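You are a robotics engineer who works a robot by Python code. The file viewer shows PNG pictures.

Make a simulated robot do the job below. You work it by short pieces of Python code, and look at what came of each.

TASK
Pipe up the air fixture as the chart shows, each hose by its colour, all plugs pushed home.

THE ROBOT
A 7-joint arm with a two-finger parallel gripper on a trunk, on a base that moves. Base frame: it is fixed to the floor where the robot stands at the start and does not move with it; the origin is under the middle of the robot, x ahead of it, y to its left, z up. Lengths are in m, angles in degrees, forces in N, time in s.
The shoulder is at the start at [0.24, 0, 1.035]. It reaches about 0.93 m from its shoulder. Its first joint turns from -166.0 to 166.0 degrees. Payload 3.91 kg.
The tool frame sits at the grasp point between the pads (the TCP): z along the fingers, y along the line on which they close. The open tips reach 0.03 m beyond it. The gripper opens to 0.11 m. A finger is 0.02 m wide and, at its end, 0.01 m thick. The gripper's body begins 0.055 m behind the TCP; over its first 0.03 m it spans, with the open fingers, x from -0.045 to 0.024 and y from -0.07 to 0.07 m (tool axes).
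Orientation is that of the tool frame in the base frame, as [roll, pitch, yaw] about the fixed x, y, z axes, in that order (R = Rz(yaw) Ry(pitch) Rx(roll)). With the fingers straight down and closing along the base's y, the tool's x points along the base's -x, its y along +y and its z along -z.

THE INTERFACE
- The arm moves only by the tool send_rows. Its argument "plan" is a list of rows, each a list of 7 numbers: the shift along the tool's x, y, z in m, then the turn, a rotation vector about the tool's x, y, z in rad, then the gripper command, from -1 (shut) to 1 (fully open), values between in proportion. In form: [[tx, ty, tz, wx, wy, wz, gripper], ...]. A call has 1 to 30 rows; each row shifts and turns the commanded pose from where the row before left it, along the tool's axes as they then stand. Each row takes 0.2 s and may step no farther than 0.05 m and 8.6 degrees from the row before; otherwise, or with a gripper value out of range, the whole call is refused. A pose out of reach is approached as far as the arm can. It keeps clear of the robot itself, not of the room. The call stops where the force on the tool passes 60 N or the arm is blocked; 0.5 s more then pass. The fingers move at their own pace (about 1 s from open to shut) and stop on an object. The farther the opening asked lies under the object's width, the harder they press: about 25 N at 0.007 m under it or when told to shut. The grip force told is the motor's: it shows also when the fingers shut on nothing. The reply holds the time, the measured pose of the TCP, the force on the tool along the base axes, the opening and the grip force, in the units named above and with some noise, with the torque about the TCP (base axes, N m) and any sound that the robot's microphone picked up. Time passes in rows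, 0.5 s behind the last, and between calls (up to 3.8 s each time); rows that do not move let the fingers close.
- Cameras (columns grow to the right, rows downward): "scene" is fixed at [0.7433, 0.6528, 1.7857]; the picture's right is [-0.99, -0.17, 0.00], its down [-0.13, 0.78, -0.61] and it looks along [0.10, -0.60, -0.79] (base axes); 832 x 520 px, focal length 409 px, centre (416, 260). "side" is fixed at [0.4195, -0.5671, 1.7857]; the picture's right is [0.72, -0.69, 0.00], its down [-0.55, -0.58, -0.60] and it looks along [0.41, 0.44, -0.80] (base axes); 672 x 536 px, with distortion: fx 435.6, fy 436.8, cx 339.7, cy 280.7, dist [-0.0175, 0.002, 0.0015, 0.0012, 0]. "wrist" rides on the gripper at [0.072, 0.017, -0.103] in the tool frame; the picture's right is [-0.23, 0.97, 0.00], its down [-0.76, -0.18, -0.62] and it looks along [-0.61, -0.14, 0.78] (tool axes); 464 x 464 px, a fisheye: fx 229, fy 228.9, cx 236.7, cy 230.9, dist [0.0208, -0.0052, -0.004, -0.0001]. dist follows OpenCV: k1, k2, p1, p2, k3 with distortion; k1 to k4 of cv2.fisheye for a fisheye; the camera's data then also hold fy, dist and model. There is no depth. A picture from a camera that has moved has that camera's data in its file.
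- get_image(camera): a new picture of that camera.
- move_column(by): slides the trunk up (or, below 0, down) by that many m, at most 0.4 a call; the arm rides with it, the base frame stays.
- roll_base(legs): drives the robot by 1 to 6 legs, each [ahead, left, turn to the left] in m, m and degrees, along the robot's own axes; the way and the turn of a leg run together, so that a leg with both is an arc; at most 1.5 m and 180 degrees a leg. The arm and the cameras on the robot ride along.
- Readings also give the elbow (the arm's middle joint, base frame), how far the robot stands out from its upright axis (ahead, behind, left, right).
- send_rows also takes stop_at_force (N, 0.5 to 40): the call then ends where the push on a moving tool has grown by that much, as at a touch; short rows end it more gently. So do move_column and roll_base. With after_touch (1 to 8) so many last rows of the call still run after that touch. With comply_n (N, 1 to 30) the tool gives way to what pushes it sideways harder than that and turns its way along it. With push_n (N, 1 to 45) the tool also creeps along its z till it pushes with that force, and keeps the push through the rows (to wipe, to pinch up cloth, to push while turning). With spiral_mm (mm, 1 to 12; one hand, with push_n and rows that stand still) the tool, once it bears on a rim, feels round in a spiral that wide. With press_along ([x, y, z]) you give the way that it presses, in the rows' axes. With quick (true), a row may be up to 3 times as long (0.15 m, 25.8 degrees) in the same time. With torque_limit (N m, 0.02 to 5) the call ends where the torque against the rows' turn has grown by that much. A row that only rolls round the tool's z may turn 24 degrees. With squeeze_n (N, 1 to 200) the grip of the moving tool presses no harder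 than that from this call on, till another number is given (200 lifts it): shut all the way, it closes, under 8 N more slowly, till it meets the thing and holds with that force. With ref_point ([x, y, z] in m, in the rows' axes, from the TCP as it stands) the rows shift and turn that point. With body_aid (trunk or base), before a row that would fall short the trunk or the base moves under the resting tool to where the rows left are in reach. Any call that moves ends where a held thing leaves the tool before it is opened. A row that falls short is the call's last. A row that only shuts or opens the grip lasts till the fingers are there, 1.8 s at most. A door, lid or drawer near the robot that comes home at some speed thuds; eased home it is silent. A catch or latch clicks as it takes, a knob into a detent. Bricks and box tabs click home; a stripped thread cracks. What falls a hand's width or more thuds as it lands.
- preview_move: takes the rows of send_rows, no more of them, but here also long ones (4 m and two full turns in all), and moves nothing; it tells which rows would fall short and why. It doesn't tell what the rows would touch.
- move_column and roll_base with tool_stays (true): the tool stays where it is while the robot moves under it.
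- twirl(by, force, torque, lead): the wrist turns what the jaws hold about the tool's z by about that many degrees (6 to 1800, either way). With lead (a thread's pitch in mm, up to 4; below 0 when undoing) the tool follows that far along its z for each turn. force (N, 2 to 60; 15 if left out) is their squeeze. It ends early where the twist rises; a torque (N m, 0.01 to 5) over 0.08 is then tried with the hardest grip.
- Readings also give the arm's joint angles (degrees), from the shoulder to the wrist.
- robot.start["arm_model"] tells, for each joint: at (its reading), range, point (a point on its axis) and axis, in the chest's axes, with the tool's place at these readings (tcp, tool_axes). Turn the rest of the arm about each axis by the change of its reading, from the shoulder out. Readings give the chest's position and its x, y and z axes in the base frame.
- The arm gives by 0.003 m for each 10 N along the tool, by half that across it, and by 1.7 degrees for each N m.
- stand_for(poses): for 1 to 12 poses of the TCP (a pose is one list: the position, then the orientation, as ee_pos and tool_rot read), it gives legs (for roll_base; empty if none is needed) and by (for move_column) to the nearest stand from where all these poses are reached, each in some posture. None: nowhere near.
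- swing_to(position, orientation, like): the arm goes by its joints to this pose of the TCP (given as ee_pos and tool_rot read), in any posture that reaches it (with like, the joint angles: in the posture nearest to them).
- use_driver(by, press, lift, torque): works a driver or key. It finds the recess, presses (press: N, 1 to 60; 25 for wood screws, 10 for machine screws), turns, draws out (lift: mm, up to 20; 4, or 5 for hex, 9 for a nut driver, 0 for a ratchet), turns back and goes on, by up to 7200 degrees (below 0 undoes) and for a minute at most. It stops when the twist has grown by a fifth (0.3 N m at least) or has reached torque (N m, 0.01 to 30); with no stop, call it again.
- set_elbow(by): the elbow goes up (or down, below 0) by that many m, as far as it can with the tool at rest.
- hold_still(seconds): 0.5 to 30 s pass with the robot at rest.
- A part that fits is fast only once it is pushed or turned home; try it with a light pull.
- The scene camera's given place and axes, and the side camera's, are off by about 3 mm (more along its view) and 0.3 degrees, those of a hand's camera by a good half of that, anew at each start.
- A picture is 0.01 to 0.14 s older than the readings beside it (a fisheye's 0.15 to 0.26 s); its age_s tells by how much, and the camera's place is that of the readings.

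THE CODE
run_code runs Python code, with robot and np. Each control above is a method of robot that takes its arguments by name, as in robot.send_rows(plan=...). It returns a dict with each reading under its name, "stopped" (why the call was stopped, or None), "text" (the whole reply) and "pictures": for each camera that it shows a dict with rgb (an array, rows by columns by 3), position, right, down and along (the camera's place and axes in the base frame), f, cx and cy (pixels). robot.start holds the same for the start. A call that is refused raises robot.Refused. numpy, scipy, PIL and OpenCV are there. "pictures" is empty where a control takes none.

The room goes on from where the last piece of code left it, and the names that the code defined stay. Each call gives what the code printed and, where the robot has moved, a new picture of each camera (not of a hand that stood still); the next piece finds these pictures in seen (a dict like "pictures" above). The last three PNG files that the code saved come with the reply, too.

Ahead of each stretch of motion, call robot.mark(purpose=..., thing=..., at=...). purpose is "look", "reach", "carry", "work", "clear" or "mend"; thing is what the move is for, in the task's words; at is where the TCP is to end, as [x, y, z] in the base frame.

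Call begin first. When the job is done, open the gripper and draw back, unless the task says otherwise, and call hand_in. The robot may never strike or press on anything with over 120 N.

Request:
begin()

```text
The code runs in /workdir/runs/start0.
t: 0.0
ee_pos: [0.3991, -0.2683, 1.2019]
tool_rot: [180.0, -0.1, 179.9]
force: [-0.2, 0.3, 0.7]
torque: [0.0, -0.03, -0.01]
gripper_width: 0.1102
grip_force: 0.1
joint angles: [-7.7, 119.6, 47.6, 106.8, 44.9, 114.7, 58.8]
elbow: [0.5413, 0.0141, 1.2346]
trunk travel left (down, up): [-0.55, 0.132]
robot x, y, heading: [0.0015, 0.0011, -0.2]
stands out: [0.62, 0.34, 0.34, 0.34]
chest position: [0.1408, -0.0005, 1.0351]
chest axes: [[1.0, 0.0, 0.0], [0.0, 1.0, 0.0], [0.0, 0.0, 1.0]]
at 0 s; pictures: scene, wrist, side
```

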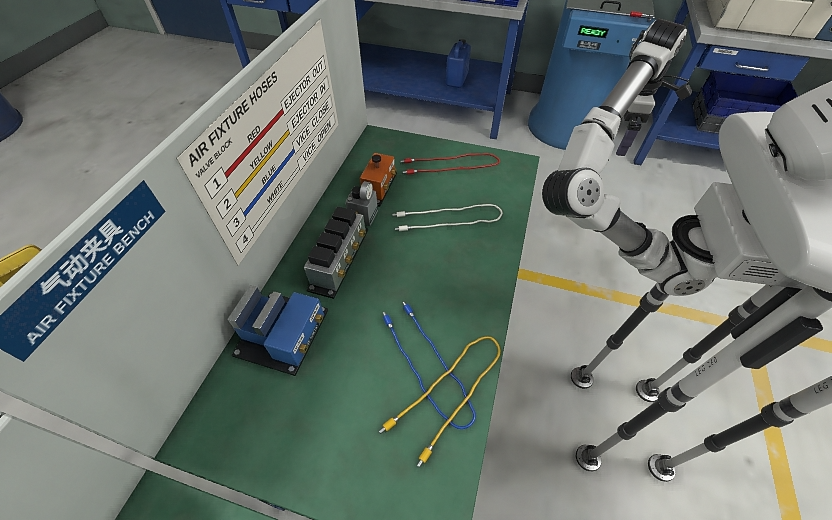

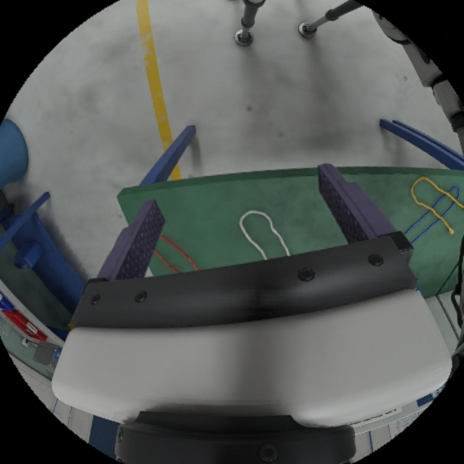

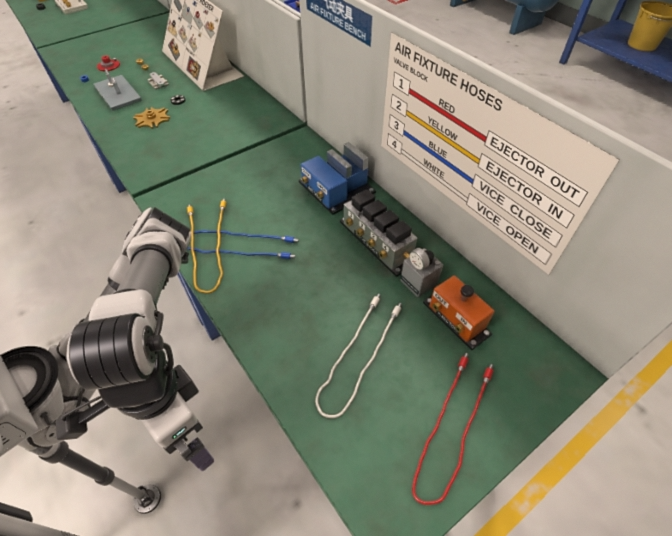

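```python
import cv2, numpy as np, json
from PIL import Image
print(robot.start.keys())
for k,v in robot.start.items():
    if k not in ('pictures','text'): print(k, v)
P=robot.start['pictures']
for k,v in P.items():
    print(k,{a:(b if a!='rgb' else b.shape) for a,b in v.items()})
def crop(img,x0,y0,x1,y1,s,name):
    c=img[y0:y1,x0:x1]
    c=cv2.resize(c,None,fx=s,fy=s,interpolation=cv2.INTER_CUBIC)
    Image.fromarray(c).save(name)
crop(P['scene']['rgb'],210,130,430,390,4,'a.png')
crop(P['side']['rgb'],280,130,520,400,4,'b.png')
```

```text
dict_keys(['stopped', 'text', 't', 'ee_pos', 'tool_rot', 'force', 'torque', 'gripper_width', 'grip_force', 'joint angles', 'elbow', 'trunk travel left (down, up)', 'robot x, y, heading', 'stands out', 'chest position', 'chest axes', 'pictures', 'arm_model'])
stopped None
t 0.0
ee_pos [0.3991, -0.2683, 1.2019]
tool_rot [180.0, -0.1, 179.9]
force [-0.2, 0.3, 0.7]
torque [0.0, -0.03, -0.01]
gripper_width 0.1102
grip_force 0.1
joint angles [-7.7, 119.6, 47.6, 106.8, 44.9, 114.7, 58.8]
elbow [0.5413, 0.0141, 1.2346]
trunk travel left (down, up) [-0.55, 0.132]
robot x, y, heading [0.0015, 0.0011, -0.2]
stands out [0.62, 0.34, 0.34, 0.34]
chest position [0.1408, -0.0005, 1.0351]
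chest axes [[1.0, 0.0, 0.0], [0.0, 1.0, 0.0], [0.0, 0.0, 1.0]]
arm_model {'at': [-7.67, 119.65, 47.57, 106.81, 44.91, 114.7, 58.77], 'range': [[-164.0, 164.0], [-66.0, 124.0], [-147.0, 147.0], [2.0, 147.0], [-164.0, 164.0], [-115.0, 115.0], [-172.0, 172.0]], 'point': [[0.1, 0.0, 0.1], [0.1, 0.0, 0.0], [0.193, 0.0125, 0.0534], [0.4019, 0.0144, 0.1988], [0.3743, -0.0791, 0.2696], [0.2589, -0.2691, 0.372], [0.2589, -0.2691, 0.302]], 'axis': [[0.0, 0.0, -1.0], [0.1335, -0.991, 0.0], [0.8613, 0.116, 0.4947], [0.4519, -0.6199, -0.6415], [-0.4714, -0.7764, 0.4183], [0.8547, -0.5191, -0.0002], [-0.0005, -0.0003, -1.0]], 'slides': [False, False, False, False, False, False, False], 'tcp': [0.2588, -0.2692, 0.167], 'tool_axes': [[-1.0, 0.0006, 0.0005], [0.0006, 1.0, -0.0003], [-0.0005, -0.0003, -1.0]]}
scene {'position': array([0.7433, 0.6528, 1.7857]), 'right': array([-0.986 , -0.1668,  0.    ]), 'down': array([-0.1322,  0.7817, -0.6095]), 'along': array([ 0.1017, -0.601 , -0.7928]), 'f': 409.4, 'cx': 416.0, 'cy': 260.0, 'age_s': 0.112, 'rgb': (520, 832, 3)}
wrist {'position': array([ 0.3266, -0.2528,  1.3046]), 'right': array([ 2.277e-01,  9.737e-01, -3.000e-04]), 'down': array([ 0.7623, -0.1781,  0.6223]), 'along': array([ 0.6059, -0.1419, -0.7828]), 'f': 229.0, 'cx': 236.7, 'cy': 230.9, 'fy': 228.9, 'dist': array([ 0.0208, -0.0052, -0.004 , -0.0001]), 'model': 'fisheye', 'age_s': 0.236, 'rgb': (464, 464, 3)}
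side {'position': array([ 0.4195, -0.5671,  1.7857]), 'right': array([ 0.7243, -0.6895,  0.    ]), 'down': array([-0.551 , -0.5788, -0.6011]), 'along': array([ 0.4144,  0.4354, -0.7992]), 'f': 435.6, 'cx': 339.7, 'cy': 280.7, 'fy': 436.8, 'dist': array([-0.0175,  0.002 ,  0.0015,  0.0012,  0.    ]), 'model': 'radial', 'age_s': 0.069, 'rgb': (536, 672, 3)}
at 0 s; pictures: a.png, b.png
```

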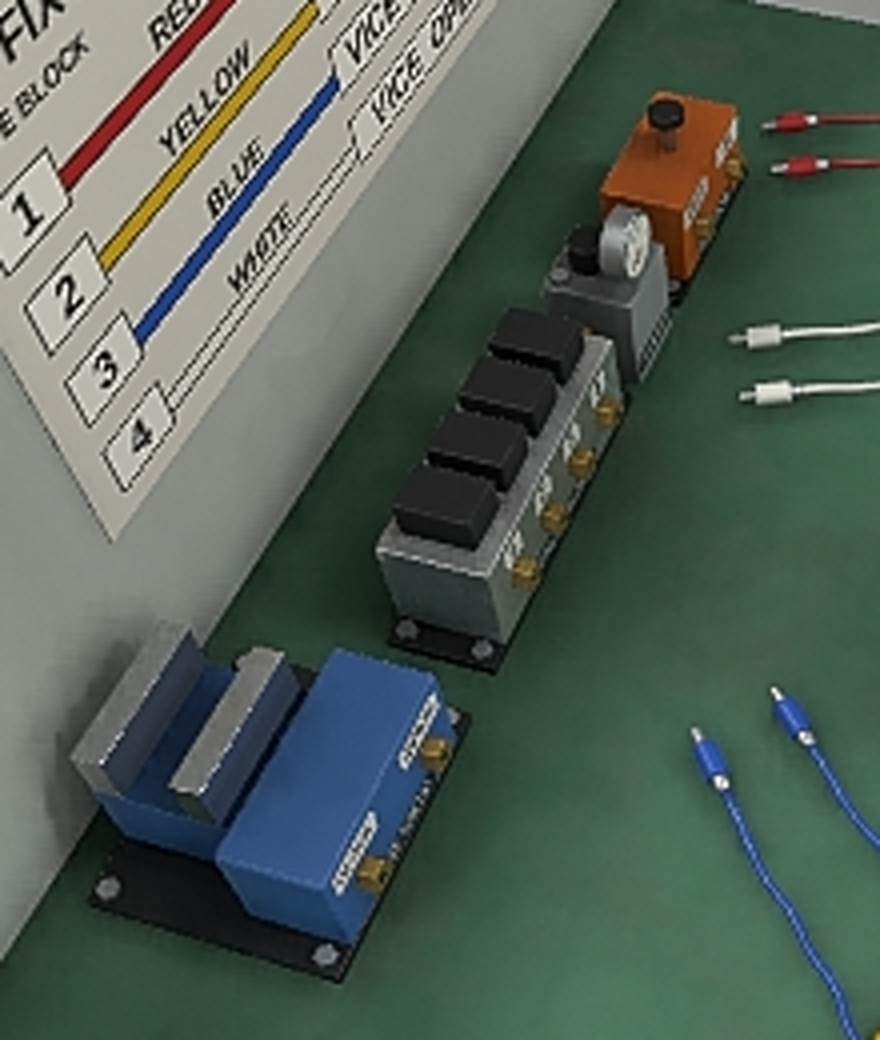

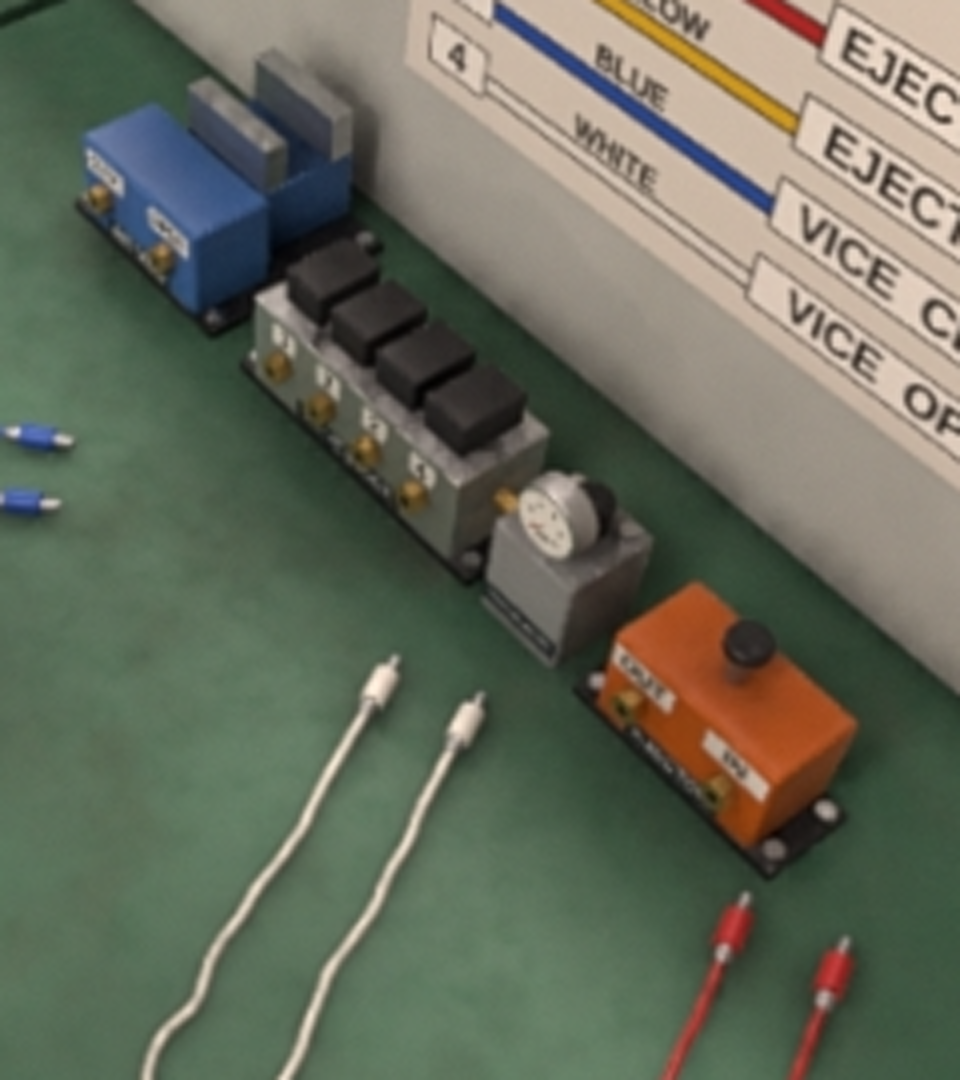

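```python
def grab(cam,n=8):
    ims=[];d=None
    for i in range(n):
        r=robot.get_image(camera=cam)
        d=r['pictures'][cam]; ims.append(d['rgb'].astype(np.float32))
    d=dict(d); d['rgb']=np.clip(np.mean(ims,0),0,255).astype(np.uint8); d['f32']=np.mean(ims,0)
    return d
S0=grab('scene',12); D0=grab('side',12)
def crop(img,x0,y0,x1,y1,s,name=None,grid=10,gam=1.0):
    c=img[y0:y1,x0:x1].astype(np.float32)
    c=cv2.resize(c,None,fx=s,fy=s,interpolation=cv2.INTER_CUBIC)
    c=(np.clip(c/255,0,1)**gam*255).astype(np.uint8).copy()
    if grid:
        for x in range((x0+grid-1)//grid*grid,x1,grid):
            X=int((x-x0+0.5)*s); cv2.line(c,(X,0),(X,8),(255,255,0),1); cv2.putText(c,str(x),(X-12,20),0,0.38,(255,255,0),1)
        for y in range((y0+grid-1)//grid*grid,y1,grid):
            Y=int((y-y0+0.5)*s); cv2.line(c,(0,Y),(8,Y),(255,255,0),1); cv2.putText(c,str(y),(10,Y+4),0,0.38,(255,255,0),1)
    if name: Image.fromarray(c).save(name)
    return c
crop(D0['f32'],290,140,410,280,8,'a.png',gam=0.8)
crop(S0['f32'],270,210,380,370,7,'b.png',gam=0.8)
crop(D0['f32'],360,240,510,400,7,'c.png',gam=0.8)
print(robot.get_image(camera='side')['text'])
```

```text
taken
at 0 s; pictures: a.png, b.png, c.png
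```

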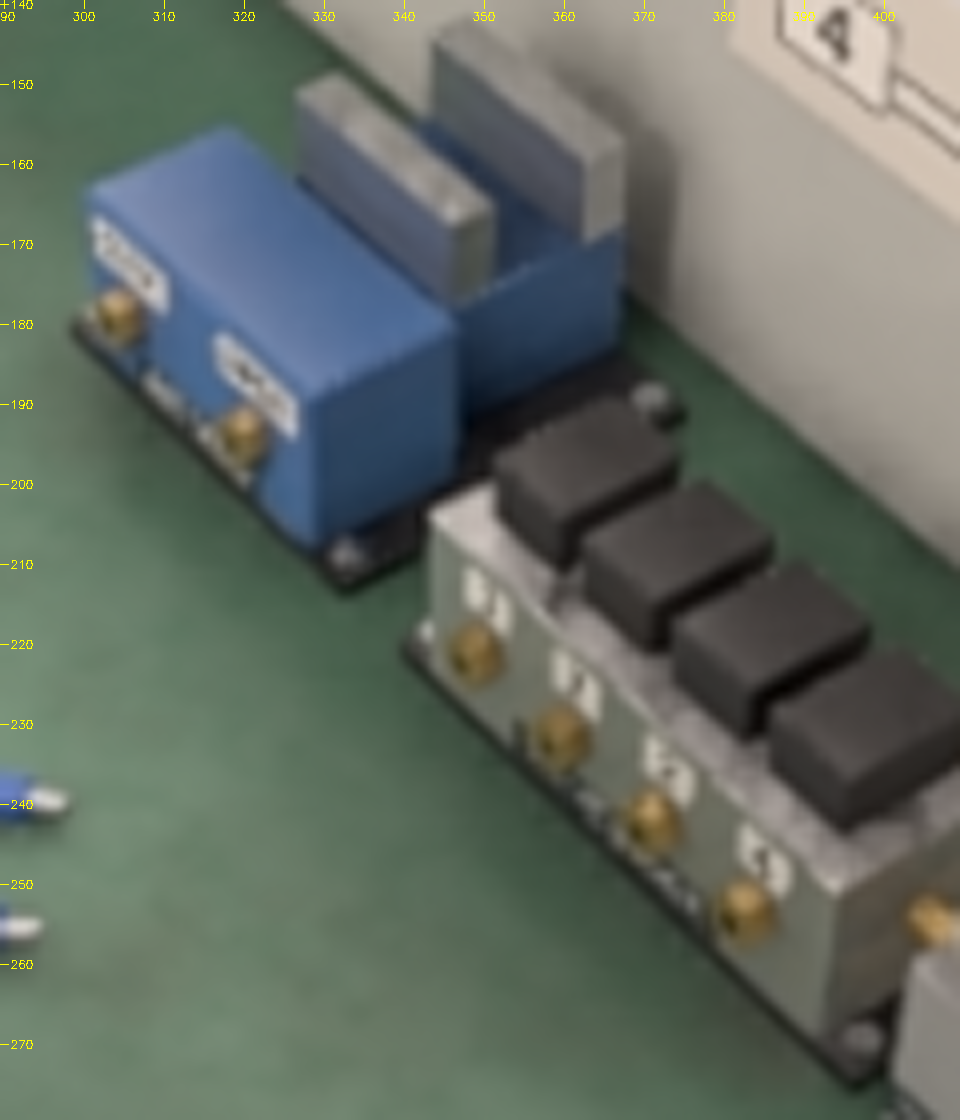

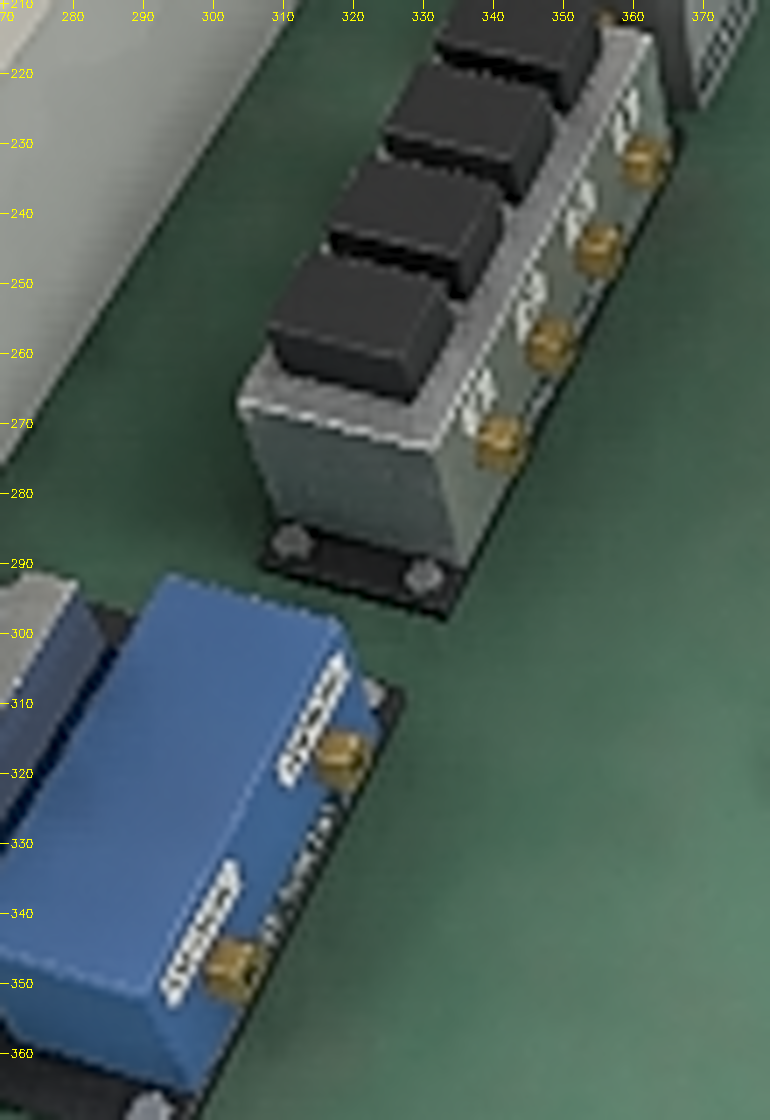

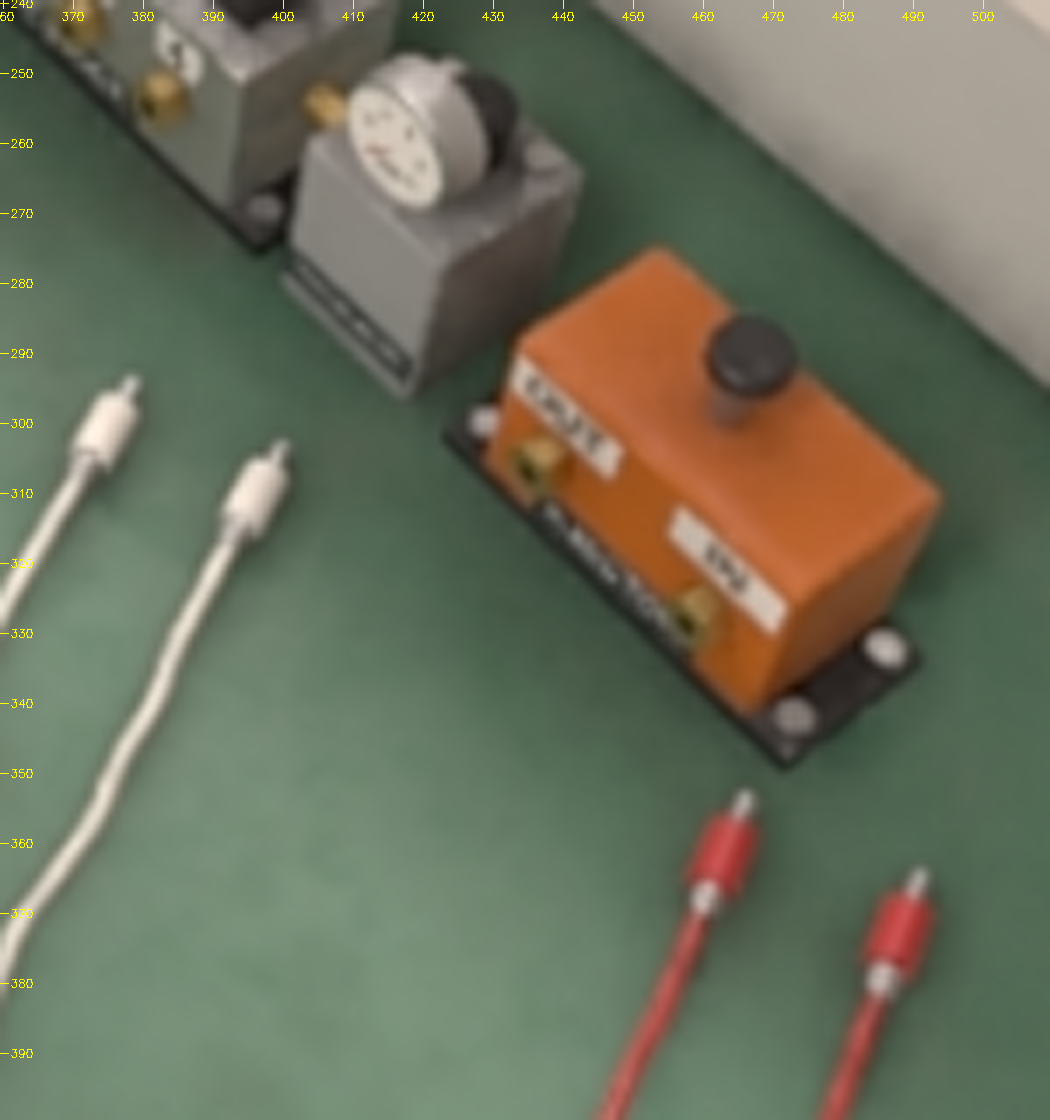

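```python
crop(S0['f32'],350,140,430,240,10,'a.png',gam=0.8)
crop(S0['f32'],370,290,510,480,6,'b.png',gam=0.8)
crop(D0['f32'],175,185,310,300,8,'c.png',gam=0.8)
```

```text
at 0 s; pictures: a.png, b.png, c.png
```

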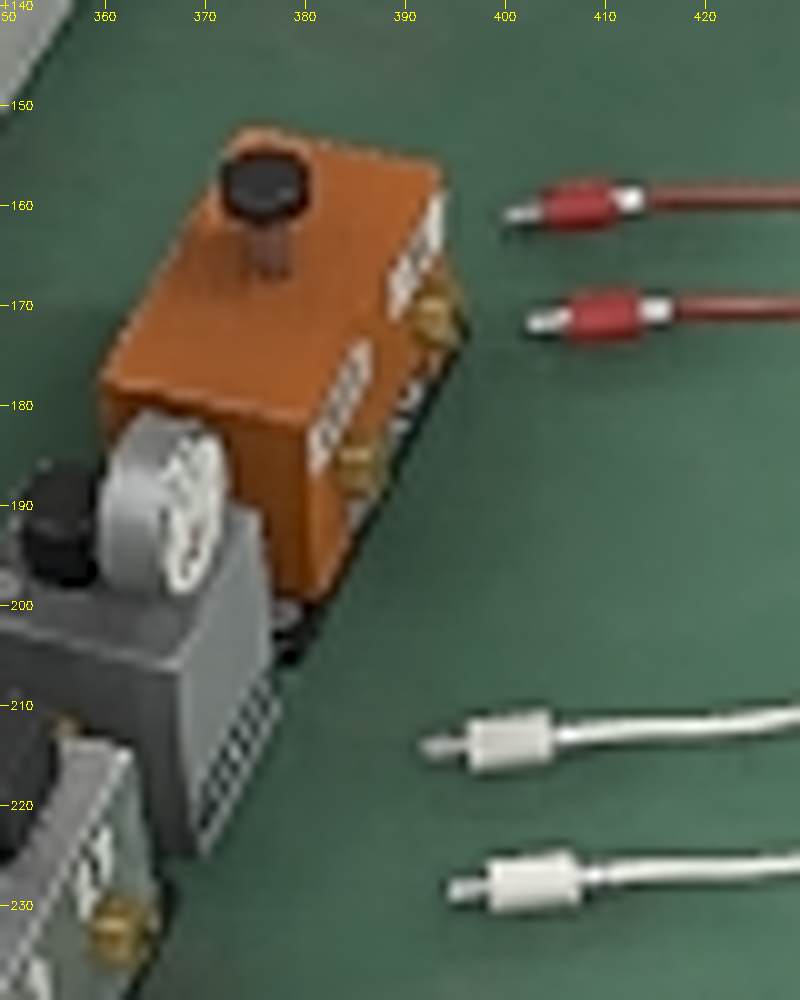

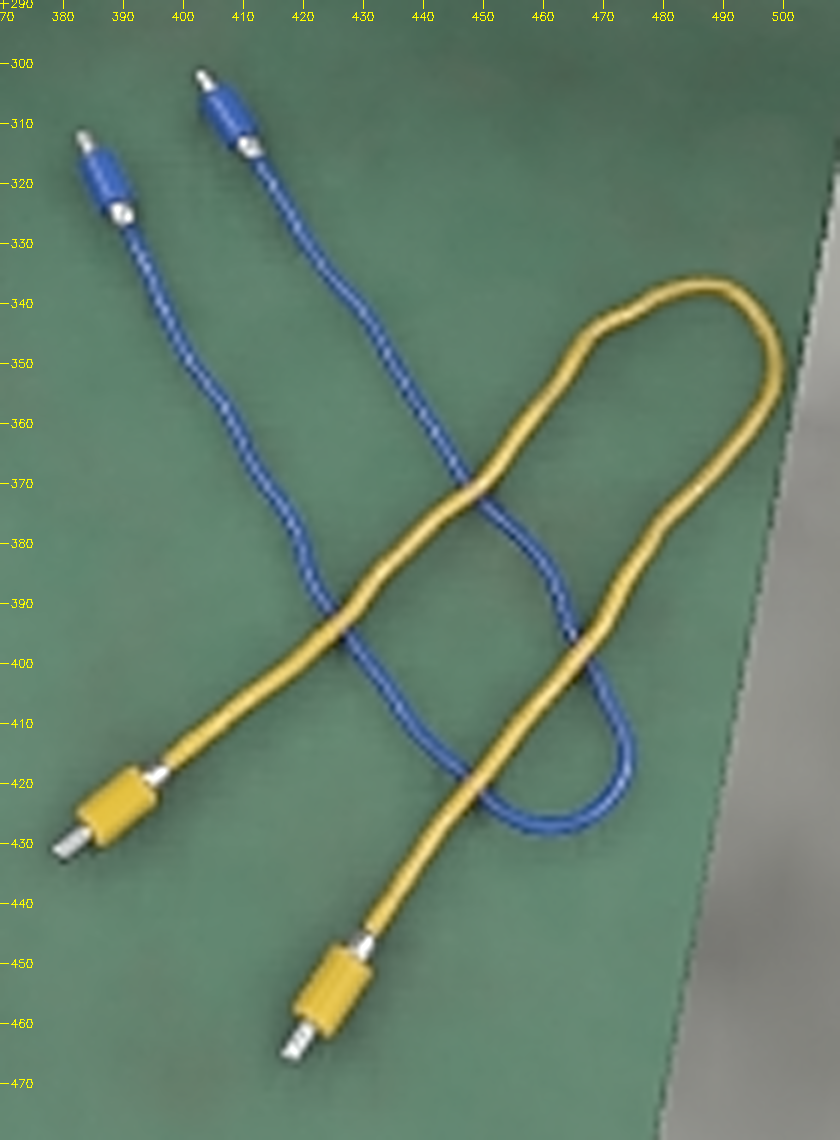

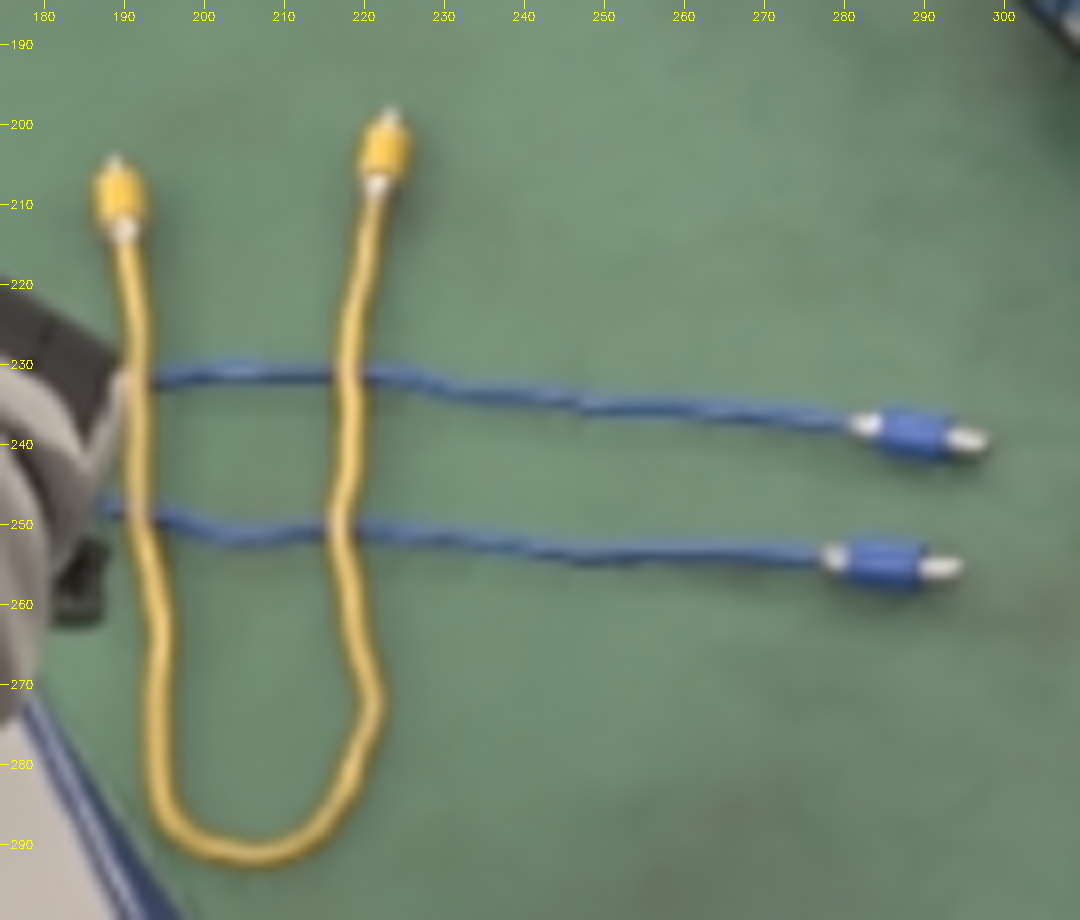

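```python
from scipy.spatial.transform import Rotation as Rot
from scipy.optimize import least_squares
def camR(c):
    M=np.array([c['right'],c['down'],c['along']],float)
    U,_,Vt=np.linalg.svd(M); return U@Vt
def ray(c,u,v):
    K=np.array([[c['f'],0,c['cx']],[0,c.get('fy',c['f']),c['cy']],[0,0,1]],float)
    p=np.array([[[u,v]]],float)
    m=c.get('model')
    if m=='fisheye':
        xd=(u-c['cx'])/c['f']; yd=(v-c['cy'])/c['fy']; rd=np.hypot(xd,yd); k=c['dist']; th=rd
        for _ in range(20):
            f=th*(1+k[0]*th**2+k[1]*th**4+k[2]*th**6+k[3]*th**8)-rd
            df=1+3*k[0]*th**2+5*k[1]*th**4+7*k[2]*th**6+9*k[3]*th**8
            th-=f/df
        d=np.array([np.sin(th)*xd/max(rd,1e-9),np.sin(th)*yd/max(rd,1e-9),np.cos(th)])
    elif m=='radial':
        x=cv2.undistortPoints(p,K,np.array(c['dist'],float))[0,0]; d=np.array([x[0],x[1],1])
    else:
        d=np.array([(u-c['cx'])/c['f'],(v-c['cy'])/c['f'],1])
    d=camR(c).T@d
    return np.array(c['position'],float), d/np.linalg.norm(d)
def proj(c,X):
    X=np.atleast_2d(np.array(X,float)); Y=(X-np.array(c['position']))@camR(c).T
    m=c.get('model'); fy=c.get('fy',c['f'])
    if m=='fisheye':
        r=np.hypot(Y[:,0],Y[:,1]); th=np.arctan2(r,Y[:,2]); k=c['dist']
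        rd=th*(1+k[0]*th**2+k[1]*th**4+k[2]*th**6+k[3]*th**8); s=rd/np.maximum(r,1e-12)
        x=Y[:,0]*s;y=Y[:,1]*s
    else:
        x=Y[:,0]/Y[:,2];y=Y[:,1]/Y[:,2]
        if m=='radial':
            k1,k2,p1,p2,k3=c['dist']; r2=x*x+y*y; g=1+k1*r2+k2*r2**2+k3*r2**3
            x,y=x*g+2*p1*x*y+p2*(r2+2*x*x), y*g+p1*(r2+2*y*y)+2*p2*x*y
    return np.c_[c['f']*x+c['cx'],fy*y+c['cy']]
def tri(obs):
    A=np.zeros((3,3));b=np.zeros(3);rs=[]
    for c,uv in obs:
        o,d=ray(c,*uv);M=np.eye(3)-np.outer(d,d);A+=M;b+=M@o;rs.append((o,M))
    X=np.linalg.solve(A,b)
    return X,max(np.linalg.norm(M@(X-o)) for o,M in rs)
def onz(c,uv,z):
    o,d=ray(c,*uv); return o+d*(z-o[2])/d[2]
def px(x0,y0,s): return lambda X,Y:(x0+X/s-0.5,y0+Y/s-0.5)
sA=px(350,140,10); sB=px(370,290,6); sC=px(270,210,7)
dA=px(290,140,8); dB=px(175,185,8); dC=px(360,240,7)
pts={
'Y1body':(sB(117,806),dB(386,149)),'Y1tip':(sB(57,854),dB(393,110)),'Y1fer':(sB(155,774),dB(378,185)),
'Y2body':(sB(332,990),dB(120,195)),'Y2tip':(sB(289,1057),dB(115,157)),'Y2fer':(sB(362,945),dB(124,229)),
'B1body':(sB(104,178),dB(915,432)),'B1tip':(sB(81,133),dB(986,441)),'B1fer':(sB(122,214),dB(867,425)),
'B2body':(sB(226,112),dB(885,562)),'B2tip':(sB(200,72),dB(961,567)),'B2fer':(sB(249,147),dB(835,558)),
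'W1body':(sA(534,882),dC(106,428)),'W1tip':(sA(449,890),dC(133,378)),
'W2body':(sA(511,741),dC(255,493)),'W2tip':(sA(422,748),dC(284,443)),
'R1body':(sA(602,316),dC(724,855)),'R1tip':(sA(528,323),dC(747,793)),'R1fer':(sA(656,311),dC(706,897)),
'R2body':(sA(577,206),dC(900,933)),'R2tip':(sA(503,215),dC(922,871)),'R2fer':(sA(628,199),dC(882,979)),
'close':(sC(233,968),dA(119,317)),'open':(sC(341,759),dA(243,434)),
'v1':(sC(499,444),dA(477,654)),'v2':(sC(549,345),dA(562,736)),'v3':(sC(598,251),dA(652,822)),'v4':(sC(644,163),dA(745,911)),
'out':(sA(358,462),dC(540,464)),'in':(sA(434,319),dC(693,615)),
'viceTL':(sC(149,992),dA(85,194)),'viceTR':(sC(335,620),dA(315,397)),'viceTRb':(sC(168,574),dA(456,320)),
'vbTL':(sC(433,445),dA(430,515)),'vbTR':(sC(648,33),dA(836,886)),
'ejTL':(sA(307,418),dC(518,346)),'ejTR':(sA(440,163),dC(797,600)),'ejTLb':(sA(101,378),dC(661,247)),'ejTRb':(sA(240,127),dC(941,494)),
'ejknob':(sA(265,180),dC(753,352)),
'viceplateR':(sC(404,692),dA(345,596)),'vbplateL':(sC(447,620),dA(401,654)),
}
W={}
for k,(a,b) in pts.items():
    X,e=tri([(S0,a),(D0,b)]); W[k]=X; print(k,np.round(X,4),round(e*1000,1))
for k in ['Y1','Y2','B1','B2','W1','W2','R1','R2']:
    d=W[k+'tip']-W[k+'body']; print(k,np.linalg.norm(d).round(4),np.degrees(np.arctan2(d[1],d[0])).round(1))
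```

```text
Y1body [0.8453 0.4046 0.8574] 0.1
Y1tip [0.8624 0.4242 0.8545] 1.0
Y1fer [0.8331 0.3911 0.8563] 0.8
Y2body [0.7577 0.4531 0.8582] 0.7
Y2tip [0.7689 0.4761 0.8551] 0.9
Y2fer [0.7494 0.4368 0.8575] 0.9
B1body [0.9027 0.1508 0.8555] 2.1
B1tip [0.9179 0.1302 0.855 ] 1.4
B1fer [0.8921 0.166  0.8548] 1.6
B2body [0.8563 0.1103 0.8559] 2.6
B2tip [0.8729 0.0909 0.855 ] 1.1
B2fer [0.8443 0.1248 0.8547] 1.7
W1body [ 0.923  -0.1688  0.8549] 0.2
W1tip [ 0.9472 -0.1605  0.8554] 0.5
W2body [ 0.9413 -0.226   0.8552] 0.3
W2tip [ 0.9673 -0.2184  0.8543] 0.9
R1body [ 0.9487 -0.4309  0.854 ] 0.1
R1tip [ 0.973  -0.4224  0.8545] 0.0
R1fer [ 0.9311 -0.4361  0.8547] 0.5
R2body [ 0.9681 -0.4882  0.8534] 0.2
R2tip [ 0.9931 -0.4802  0.8523] 0.1
R2fer [ 0.9504 -0.4937  0.8542] 0.2
close [1.0755 0.2799 0.8948] 1.5
open [1.065  0.1967 0.8948] 1.0
v1 [1.0486 0.0539 0.8938] 0.8
v2 [1.0422 0.0046 0.8941] 1.0
v3 [ 1.0357 -0.0452  0.8942] 0.8
v4 [ 1.0293 -0.0945  0.8941] 0.5
out [ 1.003  -0.3011  0.8938] 1.3
in [ 0.9936 -0.3751  0.8919] 1.2
viceTL [1.0854 0.308  0.9322] 1.4
viceTR [1.0711 0.1623 0.9311] 1.1
viceTRb [1.135  0.155  0.9338] 0.4
vbTL [1.0572 0.0862 0.9343] 1.9
vbTR [ 1.0314 -0.129   0.9347] 1.2
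ejTL [ 1.0112 -0.2765  0.9323] 1.6
ejTR [ 0.9959 -0.4039  0.933 ] 0.8
ejTLb [ 1.0796 -0.2842  0.9329] 0.2
ejTRb [ 1.0651 -0.4124  0.9321] 0.7
ejknob [ 1.0386 -0.3438  0.9683] 0.2
viceplateR [1.0664 0.1418 0.8489] 1.7
vbplateL [1.0612 0.1064 0.8466] 0.9
Y1 0.0262 48.8
Y2 0.0257 64.0
B1 0.0257 -53.5
B2 0.0256 -49.4
W1 0.0256 19.1
W2 0.027 16.2
R1 0.0257 19.4
R2 0.0263 17.8
at 0 s; pictures: none, as the robot has not moved
```

```python
def topview(c,z,x0=0.5,x1=1.3,y0=-0.7,y1=0.6,res=0.001,img=None,grid=0.1):
    xs=np.arange(x1,x0,-res); ys=np.arange(y1,y0,-res)
    YY,XX=np.meshgrid(ys,xs)
    uv=proj(c,np.c_[XX.ravel(),YY.ravel(),np.full(XX.size,z)]).astype(np.float32)
    im=c['rgb'] if img is None else img
    o=cv2.remap(im,uv[:,0].reshape(XX.shape),uv[:,1].reshape(XX.shape),cv2.INTER_CUBIC).copy()
    if grid:
        for x in np.arange(np.ceil(x0/grid)*grid,x1,grid):
            r=int(round((x1-x)/res)); cv2.line(o,(0,r),(12,r),(255,255,0),1); cv2.putText(o,'%.2f'%x,(14,r+4),0,0.4,(255,255,0),1)
            for y in np.arange(np.ceil(y0/grid)*grid,y1,grid):
                cc=int(round((y1-y)/res)); cv2.circle(o,(cc,r),1,(255,0,255),-1)
        for y in np.arange(np.ceil(y0/grid)*grid,y1,grid):
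            cc=int(round((y1-y)/res)); cv2.line(o,(cc,0),(cc,12),(255,255,0),1); cv2.putText(o,'%.2f'%y,(cc-14,24),0,0.4,(255,255,0),1)
    return o
Image.fromarray(topview(S0,0.85)).save('a.png'); Image.fromarray(topview(D0,0.85)).save('b.png')
for uv in [(539,157),(472,519),(368,125),(117,519)]: print('edge',onz(S0,uv,0.846).round(3))
for uv in [(582,377),(648,389),(588,457),(661,467)]: print('foot',onz(S0,uv,0.02).round(3))
print('sol1',tri([(S0,sC(268,325)),(D0,dA(607,396))]),tri([(S0,sC(404,352)),(D0,dA(493,463))]))
print('gauge',tri([(S0,sA(192,510)),(D0,dC(395,148))]))
print('walltop',tri([(S0,(178,157)),(D0,(392,33))]),tri([(S0,(238,263)),(D0,(380,138))]),tri([(S0,(320,19)),(D0,(618,157))]))
```

```text
edge [ 0.506 -0.593  0.846]
edge [0.65  0.55  0.846]
edge [ 1.158 -0.68   0.846]
edge [1.332 0.665 0.846]
foot [ 0.13 -0.16  0.02]
foot [-0.151 -0.153  0.02 ]
foot [0.132 0.173 0.02 ]
foot [-0.147  0.163  0.02 ]
sol1 (array([1.12138487, 0.06399036, 0.96400108]), np.float64(0.0015975633474369926)) (array([1.06887331, 0.06741018, 0.96351676]), np.float64(0.0017757729188214004))
gauge (array([ 1.02715138, -0.20186014,  0.96016576]), np.float64(0.0012241575991030693))
walltop (array([1.26310622, 0.13828328, 1.31570912]), np.float64(0.0004725248412865831)) (array([1.25784547, 0.14691651, 1.01797682]), np.float64(0.004062278227026983)) (array([ 1.18746707, -0.45005061,  1.31922677]), np.float64(0.002044955489298595))
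at 0 s; pictures: a.png, b.png
```

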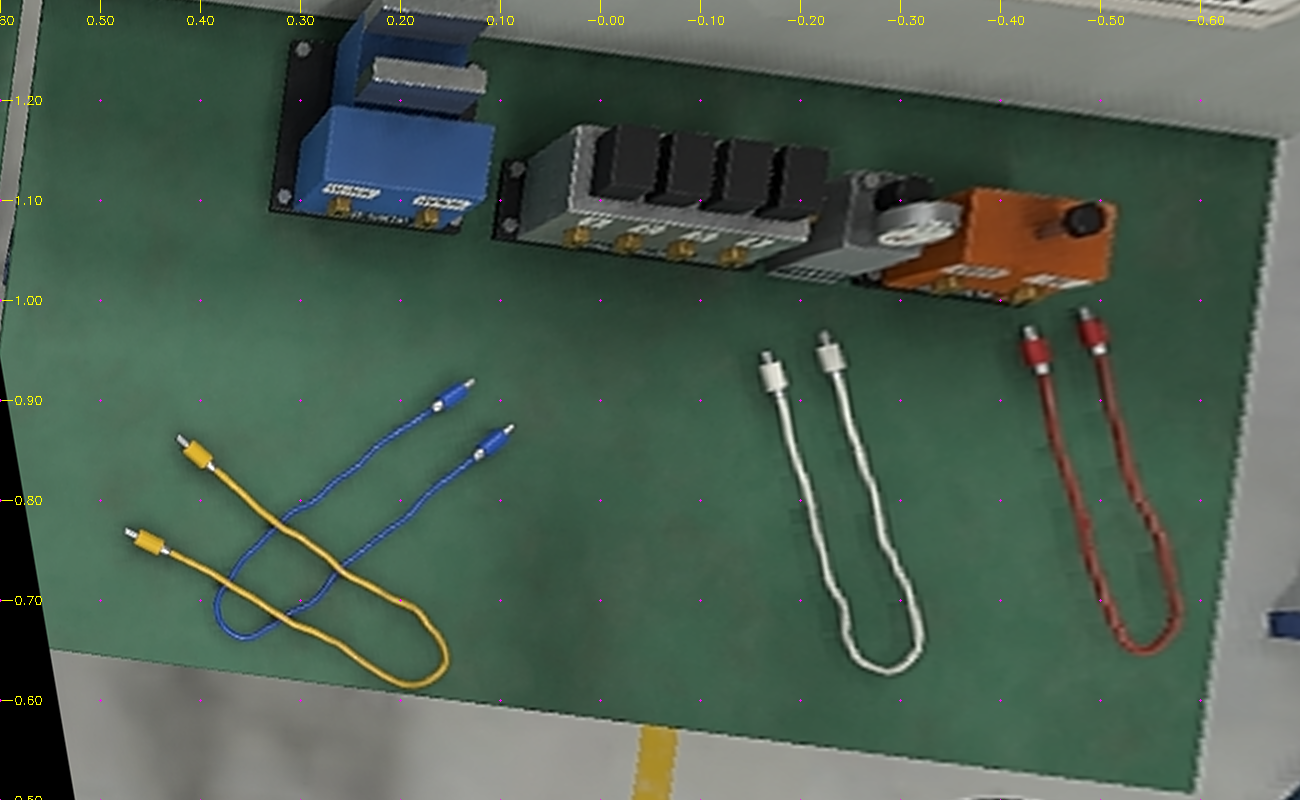

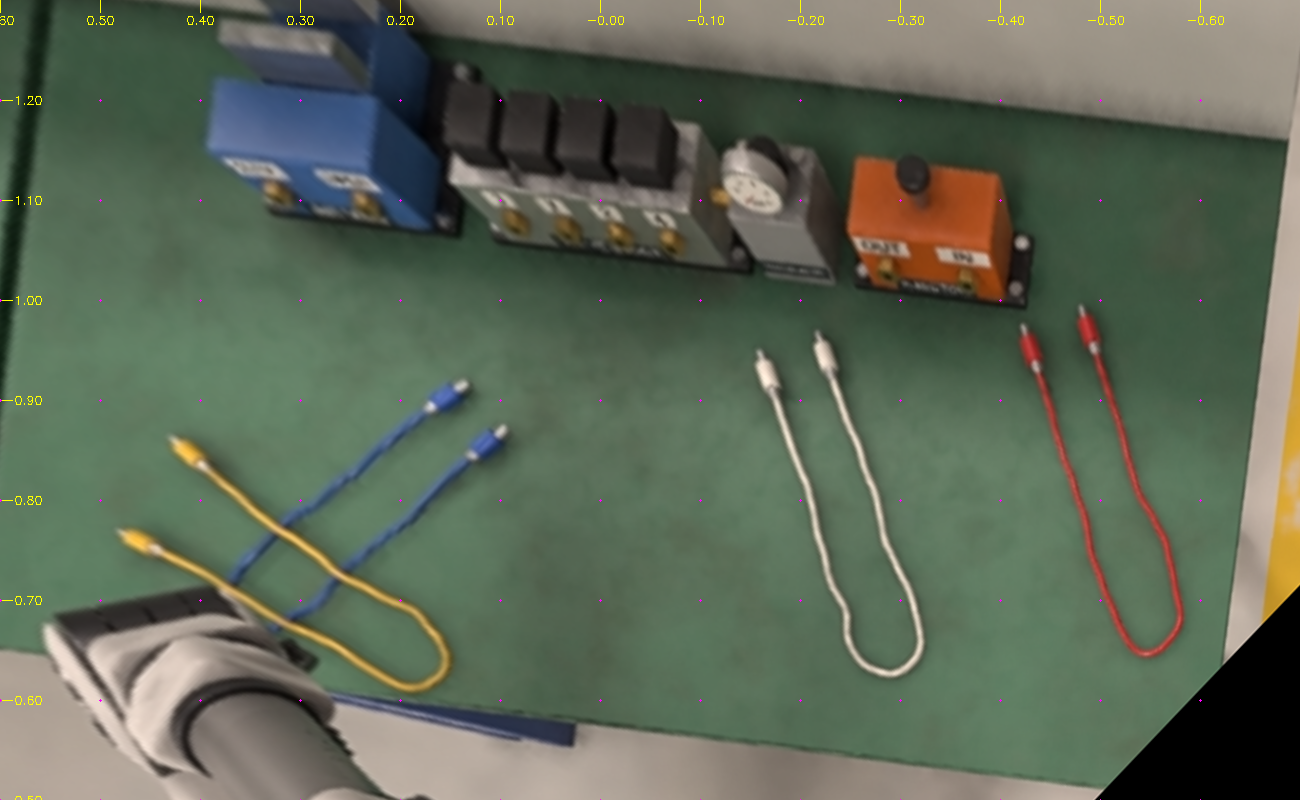

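```python
AM=robot.start['arm_model']
q0=np.array(AM['at']); RNG=np.array(AM['range']); JP=np.array(AM['point']); JA=np.array(AM['axis']); JA=JA/np.linalg.norm(JA,axis=1)[:,None]
T0=np.array(AM['tcp']); R0=np.array(AM['tool_axes']).T
def fk(q,full=False):
    R=np.eye(3);t=np.zeros(3);ps=[];ax=[]
    for i in range(7):
        ps.append(R@JP[i]+t); ax.append(R@JA[i])
        Ri=Rot.from_rotvec(JA[i]*np.radians(q[i]-q0[i])).as_matrix()
        t=t+R@(JP[i]-Ri@JP[i]); R=R@Ri
    if full: return R@T0+t,R@R0,np.array(ps),np.array(ax)
    return R@T0+t,R@R0
def Rht(psi,tau,roll=0):
    p,t=np.radians(psi),np.radians(tau)
    z=np.array([np.sin(t)*np.cos(p),np.sin(t)*np.sin(p),-np.cos(t)]); y=np.array([-np.sin(p),np.cos(p),0]); 
    R=np.c_[np.cross(y,z),y,z]
    if roll: R=Rot.from_rotvec(np.array([np.cos(p),np.sin(p),0])*np.radians(roll)).as_matrix()@R
    return R
def rpy(R): return Rot.from_matrix(R).as_euler('xyz',degrees=True)
def Rrpy(a): return Rot.from_euler('xyz',a,degrees=True).as_matrix()
def ik(p,R,q,chest,Rc=np.eye(3),n=200):
    q=np.array(q,float); p=Rc.T@(np.array(p)-chest); R=Rc.T@R
    mid=RNG.mean(1); half=(RNG[:,1]-RNG[:,0])/2
    for it in range(n):
        t,Rt,ps,ax=fk(q,True)
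        e=np.r_[p-t,0.3*Rot.from_matrix(R@Rt.T).as_rotvec()]
        J=np.r_[np.cross(ax,t-ps).T,0.3*ax.T]
        Jp=J.T@np.linalg.inv(J@J.T+1e-4*np.eye(6))
        g=-((q-mid)/half)**5*0.05*(it<n-30)
        dq=Jp@e+(np.eye(7)-Jp@J)@g
        dq=dq*min(1,0.15/max(1e-9,np.abs(dq).max()))
        q=np.clip(q+np.degrees(dq),RNG[:,0],RNG[:,1])
    t,Rt,ps,ax=fk(q,True)
    return q,np.linalg.norm(np.r_[p-t,0.3*Rot.from_matrix(R@Rt.T).as_rotvec()]),Rc@ps[3]+chest
PSI=-7.15; U=np.array([np.cos(np.radians(PSI)),np.sin(np.radians(PSI)),0]); V=np.array([-U[1],U[0],0]); Z=np.array([0,0,1.])
for k in ['close','open','v1','v2','v3','v4','out','in','viceTL','viceTR','vbTL','vbTR','ejTL','ejTR']: print(k,round(W[k]@U,4),round(W[k]@V,4),round(W[k][2],4))
TAU=20
head={k:np.degrees(np.arctan2(*(W[k+'tip']-W[k+'body'])[[1,0]])) for k in ['Y1','Y2','B1','B2','W1','W2','R1','R2']}
seq=[('B2',W['B2body'],head['B2']),('v3',W['v3']-0.02*U,PSI),('B1',W['B1body'],head['B1']),('close',W['close']-0.02*U,PSI),
('W1',W['W1body'],head['W1']),('open',W['open']-0.02*U,PSI),('W2',W['W2body'],head['W2']),('v4',W['v4']-0.02*U,PSI),
('R1',W['R1body'],head['R1']),('v1',W['v1']-0.02*U,PSI),('R2',W['R2body'],head['R2']),('out',W['out']-0.02*U,PSI),
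('Y1',W['Y1body'],head['Y1']),('in',W['in']-0.02*U,PSI),('Y2',np.array([0.74,0.25,0.855]),100),('v2',W['v2']-0.02*U,PSI)]
poses=[]
for n,p,h in seq:
    R=Rht(h,TAU); poses.append(list(p-0.022*R[:,2])+list(rpy(R)))
print(robot.stand_for(poses=[[float(x) for x in poses[i]] for i in [0,1,3,4,5,8,10,11,12,13,14,15]])['text'])
for base in [(0.17,-0.05,0.1),(0.2,-0.05,0.1),(0.17,-0.05,0.0)]:
    chest=np.array([0.1408+base[0],base[1],1.035+base[2]]); q=q0.copy(); print(base)
    for (n,p,h),ps in zip(seq,poses):
        q,e,el=ik(ps[:3],Rrpy(ps[3:]),q,chest); print(' ',n,q.round(0),round(e,4),el.round(2))
```

```text
close 1.0323 0.4116 0.8948
open 1.0322 0.3277 0.8948
v1 1.0337 0.184 0.8938
v2 1.0335 0.1342 0.8941
v3 1.0332 0.084 0.8942
v4 1.033 0.0344 0.8941
out 1.0327 -0.1739 0.8938
in 1.0326 -0.2486 0.8919
viceTL 1.0386 0.4407 0.9322
viceTR 1.0426 0.2943 0.9311
vbTL 1.0382 0.2171 0.9343
vbTR 1.0394 0.0004 0.9347
ejTL 1.0377 -0.1485 0.9323
ejTR 1.0384 -0.2768 0.933
legs: [[0.3, -0.075, 0.0]]
by: 0.0
(0.17, -0.05, 0.1)
  B2 [-86.  84.  96. 113.  90.  68. 172.] 0.1648 [0.47 0.3  1.09]
  v3 [-50.  92.  95.  97. 102.  69. 137.] 0.0 [0.67 0.2  1.14]
  B1 [-81.  78.  89.  99.  90.  76. 172.] 0.2335 [0.5  0.29 1.06]
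  close [-60.  87.  89.  58.  90.  70. 172.] 0.0929 [0.62 0.24 1.12]
  W1 [-36.  93. 102. 111. 112.  80.  82.] 0.0 [0.72 0.13 1.15]
  open [-62.  89.  93.  75.  92.  67. 172.] 0.0116 [0.61 0.25 1.13]
  W2 [-27.  92. 102. 103. 111.  79.  84.] 0.0 [0.75 0.09 1.14]
  v4 [-45.  92.  96.  99. 104.  70. 131.] 0.0 [0.69 0.18 1.14]
  R1 [  5.  91. 102.  73. 106.  82.  80.] 0.0 [ 0.77 -0.12  1.13]
  v1 [-58.  91.  95.  91.  99.  67. 151.] 0.0 [0.63 0.24 1.14]
  R2 [ 17.  89. 100.  55. 105.  81.  88.] 0.0 [ 0.75 -0.19  1.12]
  out [-20.  93.  97.  92. 106.  75. 112.] 0.0 [0.76 0.04 1.15]
  Y1 [-91.  90.  99.  91. 106.  68. 127.] 0.0 [0.44 0.31 1.13]
  in [ -9.  92.  97.  85. 106.  76. 109.] 0.0 [ 0.77 -0.03  1.15]
  Y2 [-92.  98. 105. 121. 107.  86.  48.] 0.0 [0.44 0.31 1.17]
  v2 [-54.  92.  95.  95. 101.  68. 144.] 0.0 [0.65 0.22 1.14]
(0.2, -0.05, 0.1)
  B2 [-90.  85.  97. 118.  90.  67. 172.] 0.1612 [0.47 0.31 1.1 ]
  v3 [-54.  92.  96. 104. 104.  70. 134.] 0.0 [0.68 0.22 1.14]
  B1 [-85.  78.  91. 105.  90.  76. 172.] 0.2279 [0.51 0.3  1.06]
  close [-66.  87.  90.  67.  90.  69. 172.] 0.0748 [0.62 0.26 1.12]
  W1 [-38.  94. 103. 117. 113.  81.  78.] 0.0 [0.75 0.14 1.15]
  open [-67.  89.  93.  82.  94.  67. 171.] 0.0 [0.61 0.27 1.13]
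  W2 [-29.  93. 102. 109. 111.  80.  80.] 0.0 [0.77 0.09 1.15]
  v4 [-49.  92.  96. 105. 105.  71. 127.] 0.0 [0.71 0.2  1.15]
  R1 [  4.  92. 102.  79. 106.  83.  74.] 0.0 [ 0.8  -0.11  1.14]
  v1 [-62.  92.  95.  98. 100.  67. 148.] 0.0 [0.64 0.25 1.14]
  R2 [ 15.  90. 101.  63. 105.  82.  82.] 0.0 [ 0.78 -0.17  1.13]
  out [-22.  93.  97.  98. 107.  76. 107.] 0.0 [0.79 0.05 1.15]
  Y1 [-96.  90. 100.  96. 107.  68. 127.] 0.0 [0.44 0.31 1.13]
  in [-11.  93.  97.  91. 107.  77. 104.] 0.0 [ 0.8  -0.02  1.15]
  Y2 [-96.  98. 105. 126. 108.  86.  48.] 0.0 [0.44 0.31 1.18]
  v2 [-58.  92.  96. 102. 102.  68. 141.] 0.0 [0.66 0.24 1.14]
(0.17, -0.05, 0.0)
  B2 [-83.  77.  76. 114.  90.  90. 172.] 0.1506 [0.49 0.3  0.96]
  v3 [-50.  97.  85.  96.  96.  78. 140.] 0.0 [0.67 0.2  1.08]
  B1 [-78.  77.  73. 100.  90.  92. 172.] 0.2162 [0.52 0.29 0.96]
  close [-59.  92.  81.  57.  90.  79. 172.] 0.0928 [0.62 0.24 1.05]
  W1 [-38. 100.  92. 112. 101.  86.  86.] 0.0 [0.71 0.14 1.1 ]
  open [-62.  94.  83.  74.  90.  77. 172.] 0.0153 [0.61 0.25 1.06]
  W2 [-29. 100.  93. 104. 101.  86.  87.] 0.0 [0.74 0.09 1.09]
  v4 [-46.  97.  86.  98.  97.  79. 134.] 0.0 [0.69 0.18 1.08]
  R1 [  5.  99.  97.  74. 100.  89.  82.] 0.0 [ 0.76 -0.11  1.09]
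  v1 [-57.  95.  85.  90.  93.  77. 153.] 0.0 [0.63 0.23 1.07]
  R2 [ 16.  97.  97.  56. 100.  88.  90.] 0.0 [ 0.75 -0.18  1.07]
  out [-20.  99.  88.  91.  99.  83. 115.] 0.0 [0.76 0.04 1.09]
  Y1 [-92.  95.  90.  92. 100.  77. 130.] 0.0 [0.43 0.31 1.07]
  in [-10.  99.  90.  84. 100.  84. 112.] 0.0 [ 0.77 -0.03  1.09]
  Y2 [-94. 104.  93. 122.  95.  92.  53.] 0.0 [0.42 0.3  1.12]
  v2 [-54.  96.  85.  94.  95.  78. 146.] 0.0 [0.65 0.22 1.08]
at 0 s; pictures: scene, wrist, side
```

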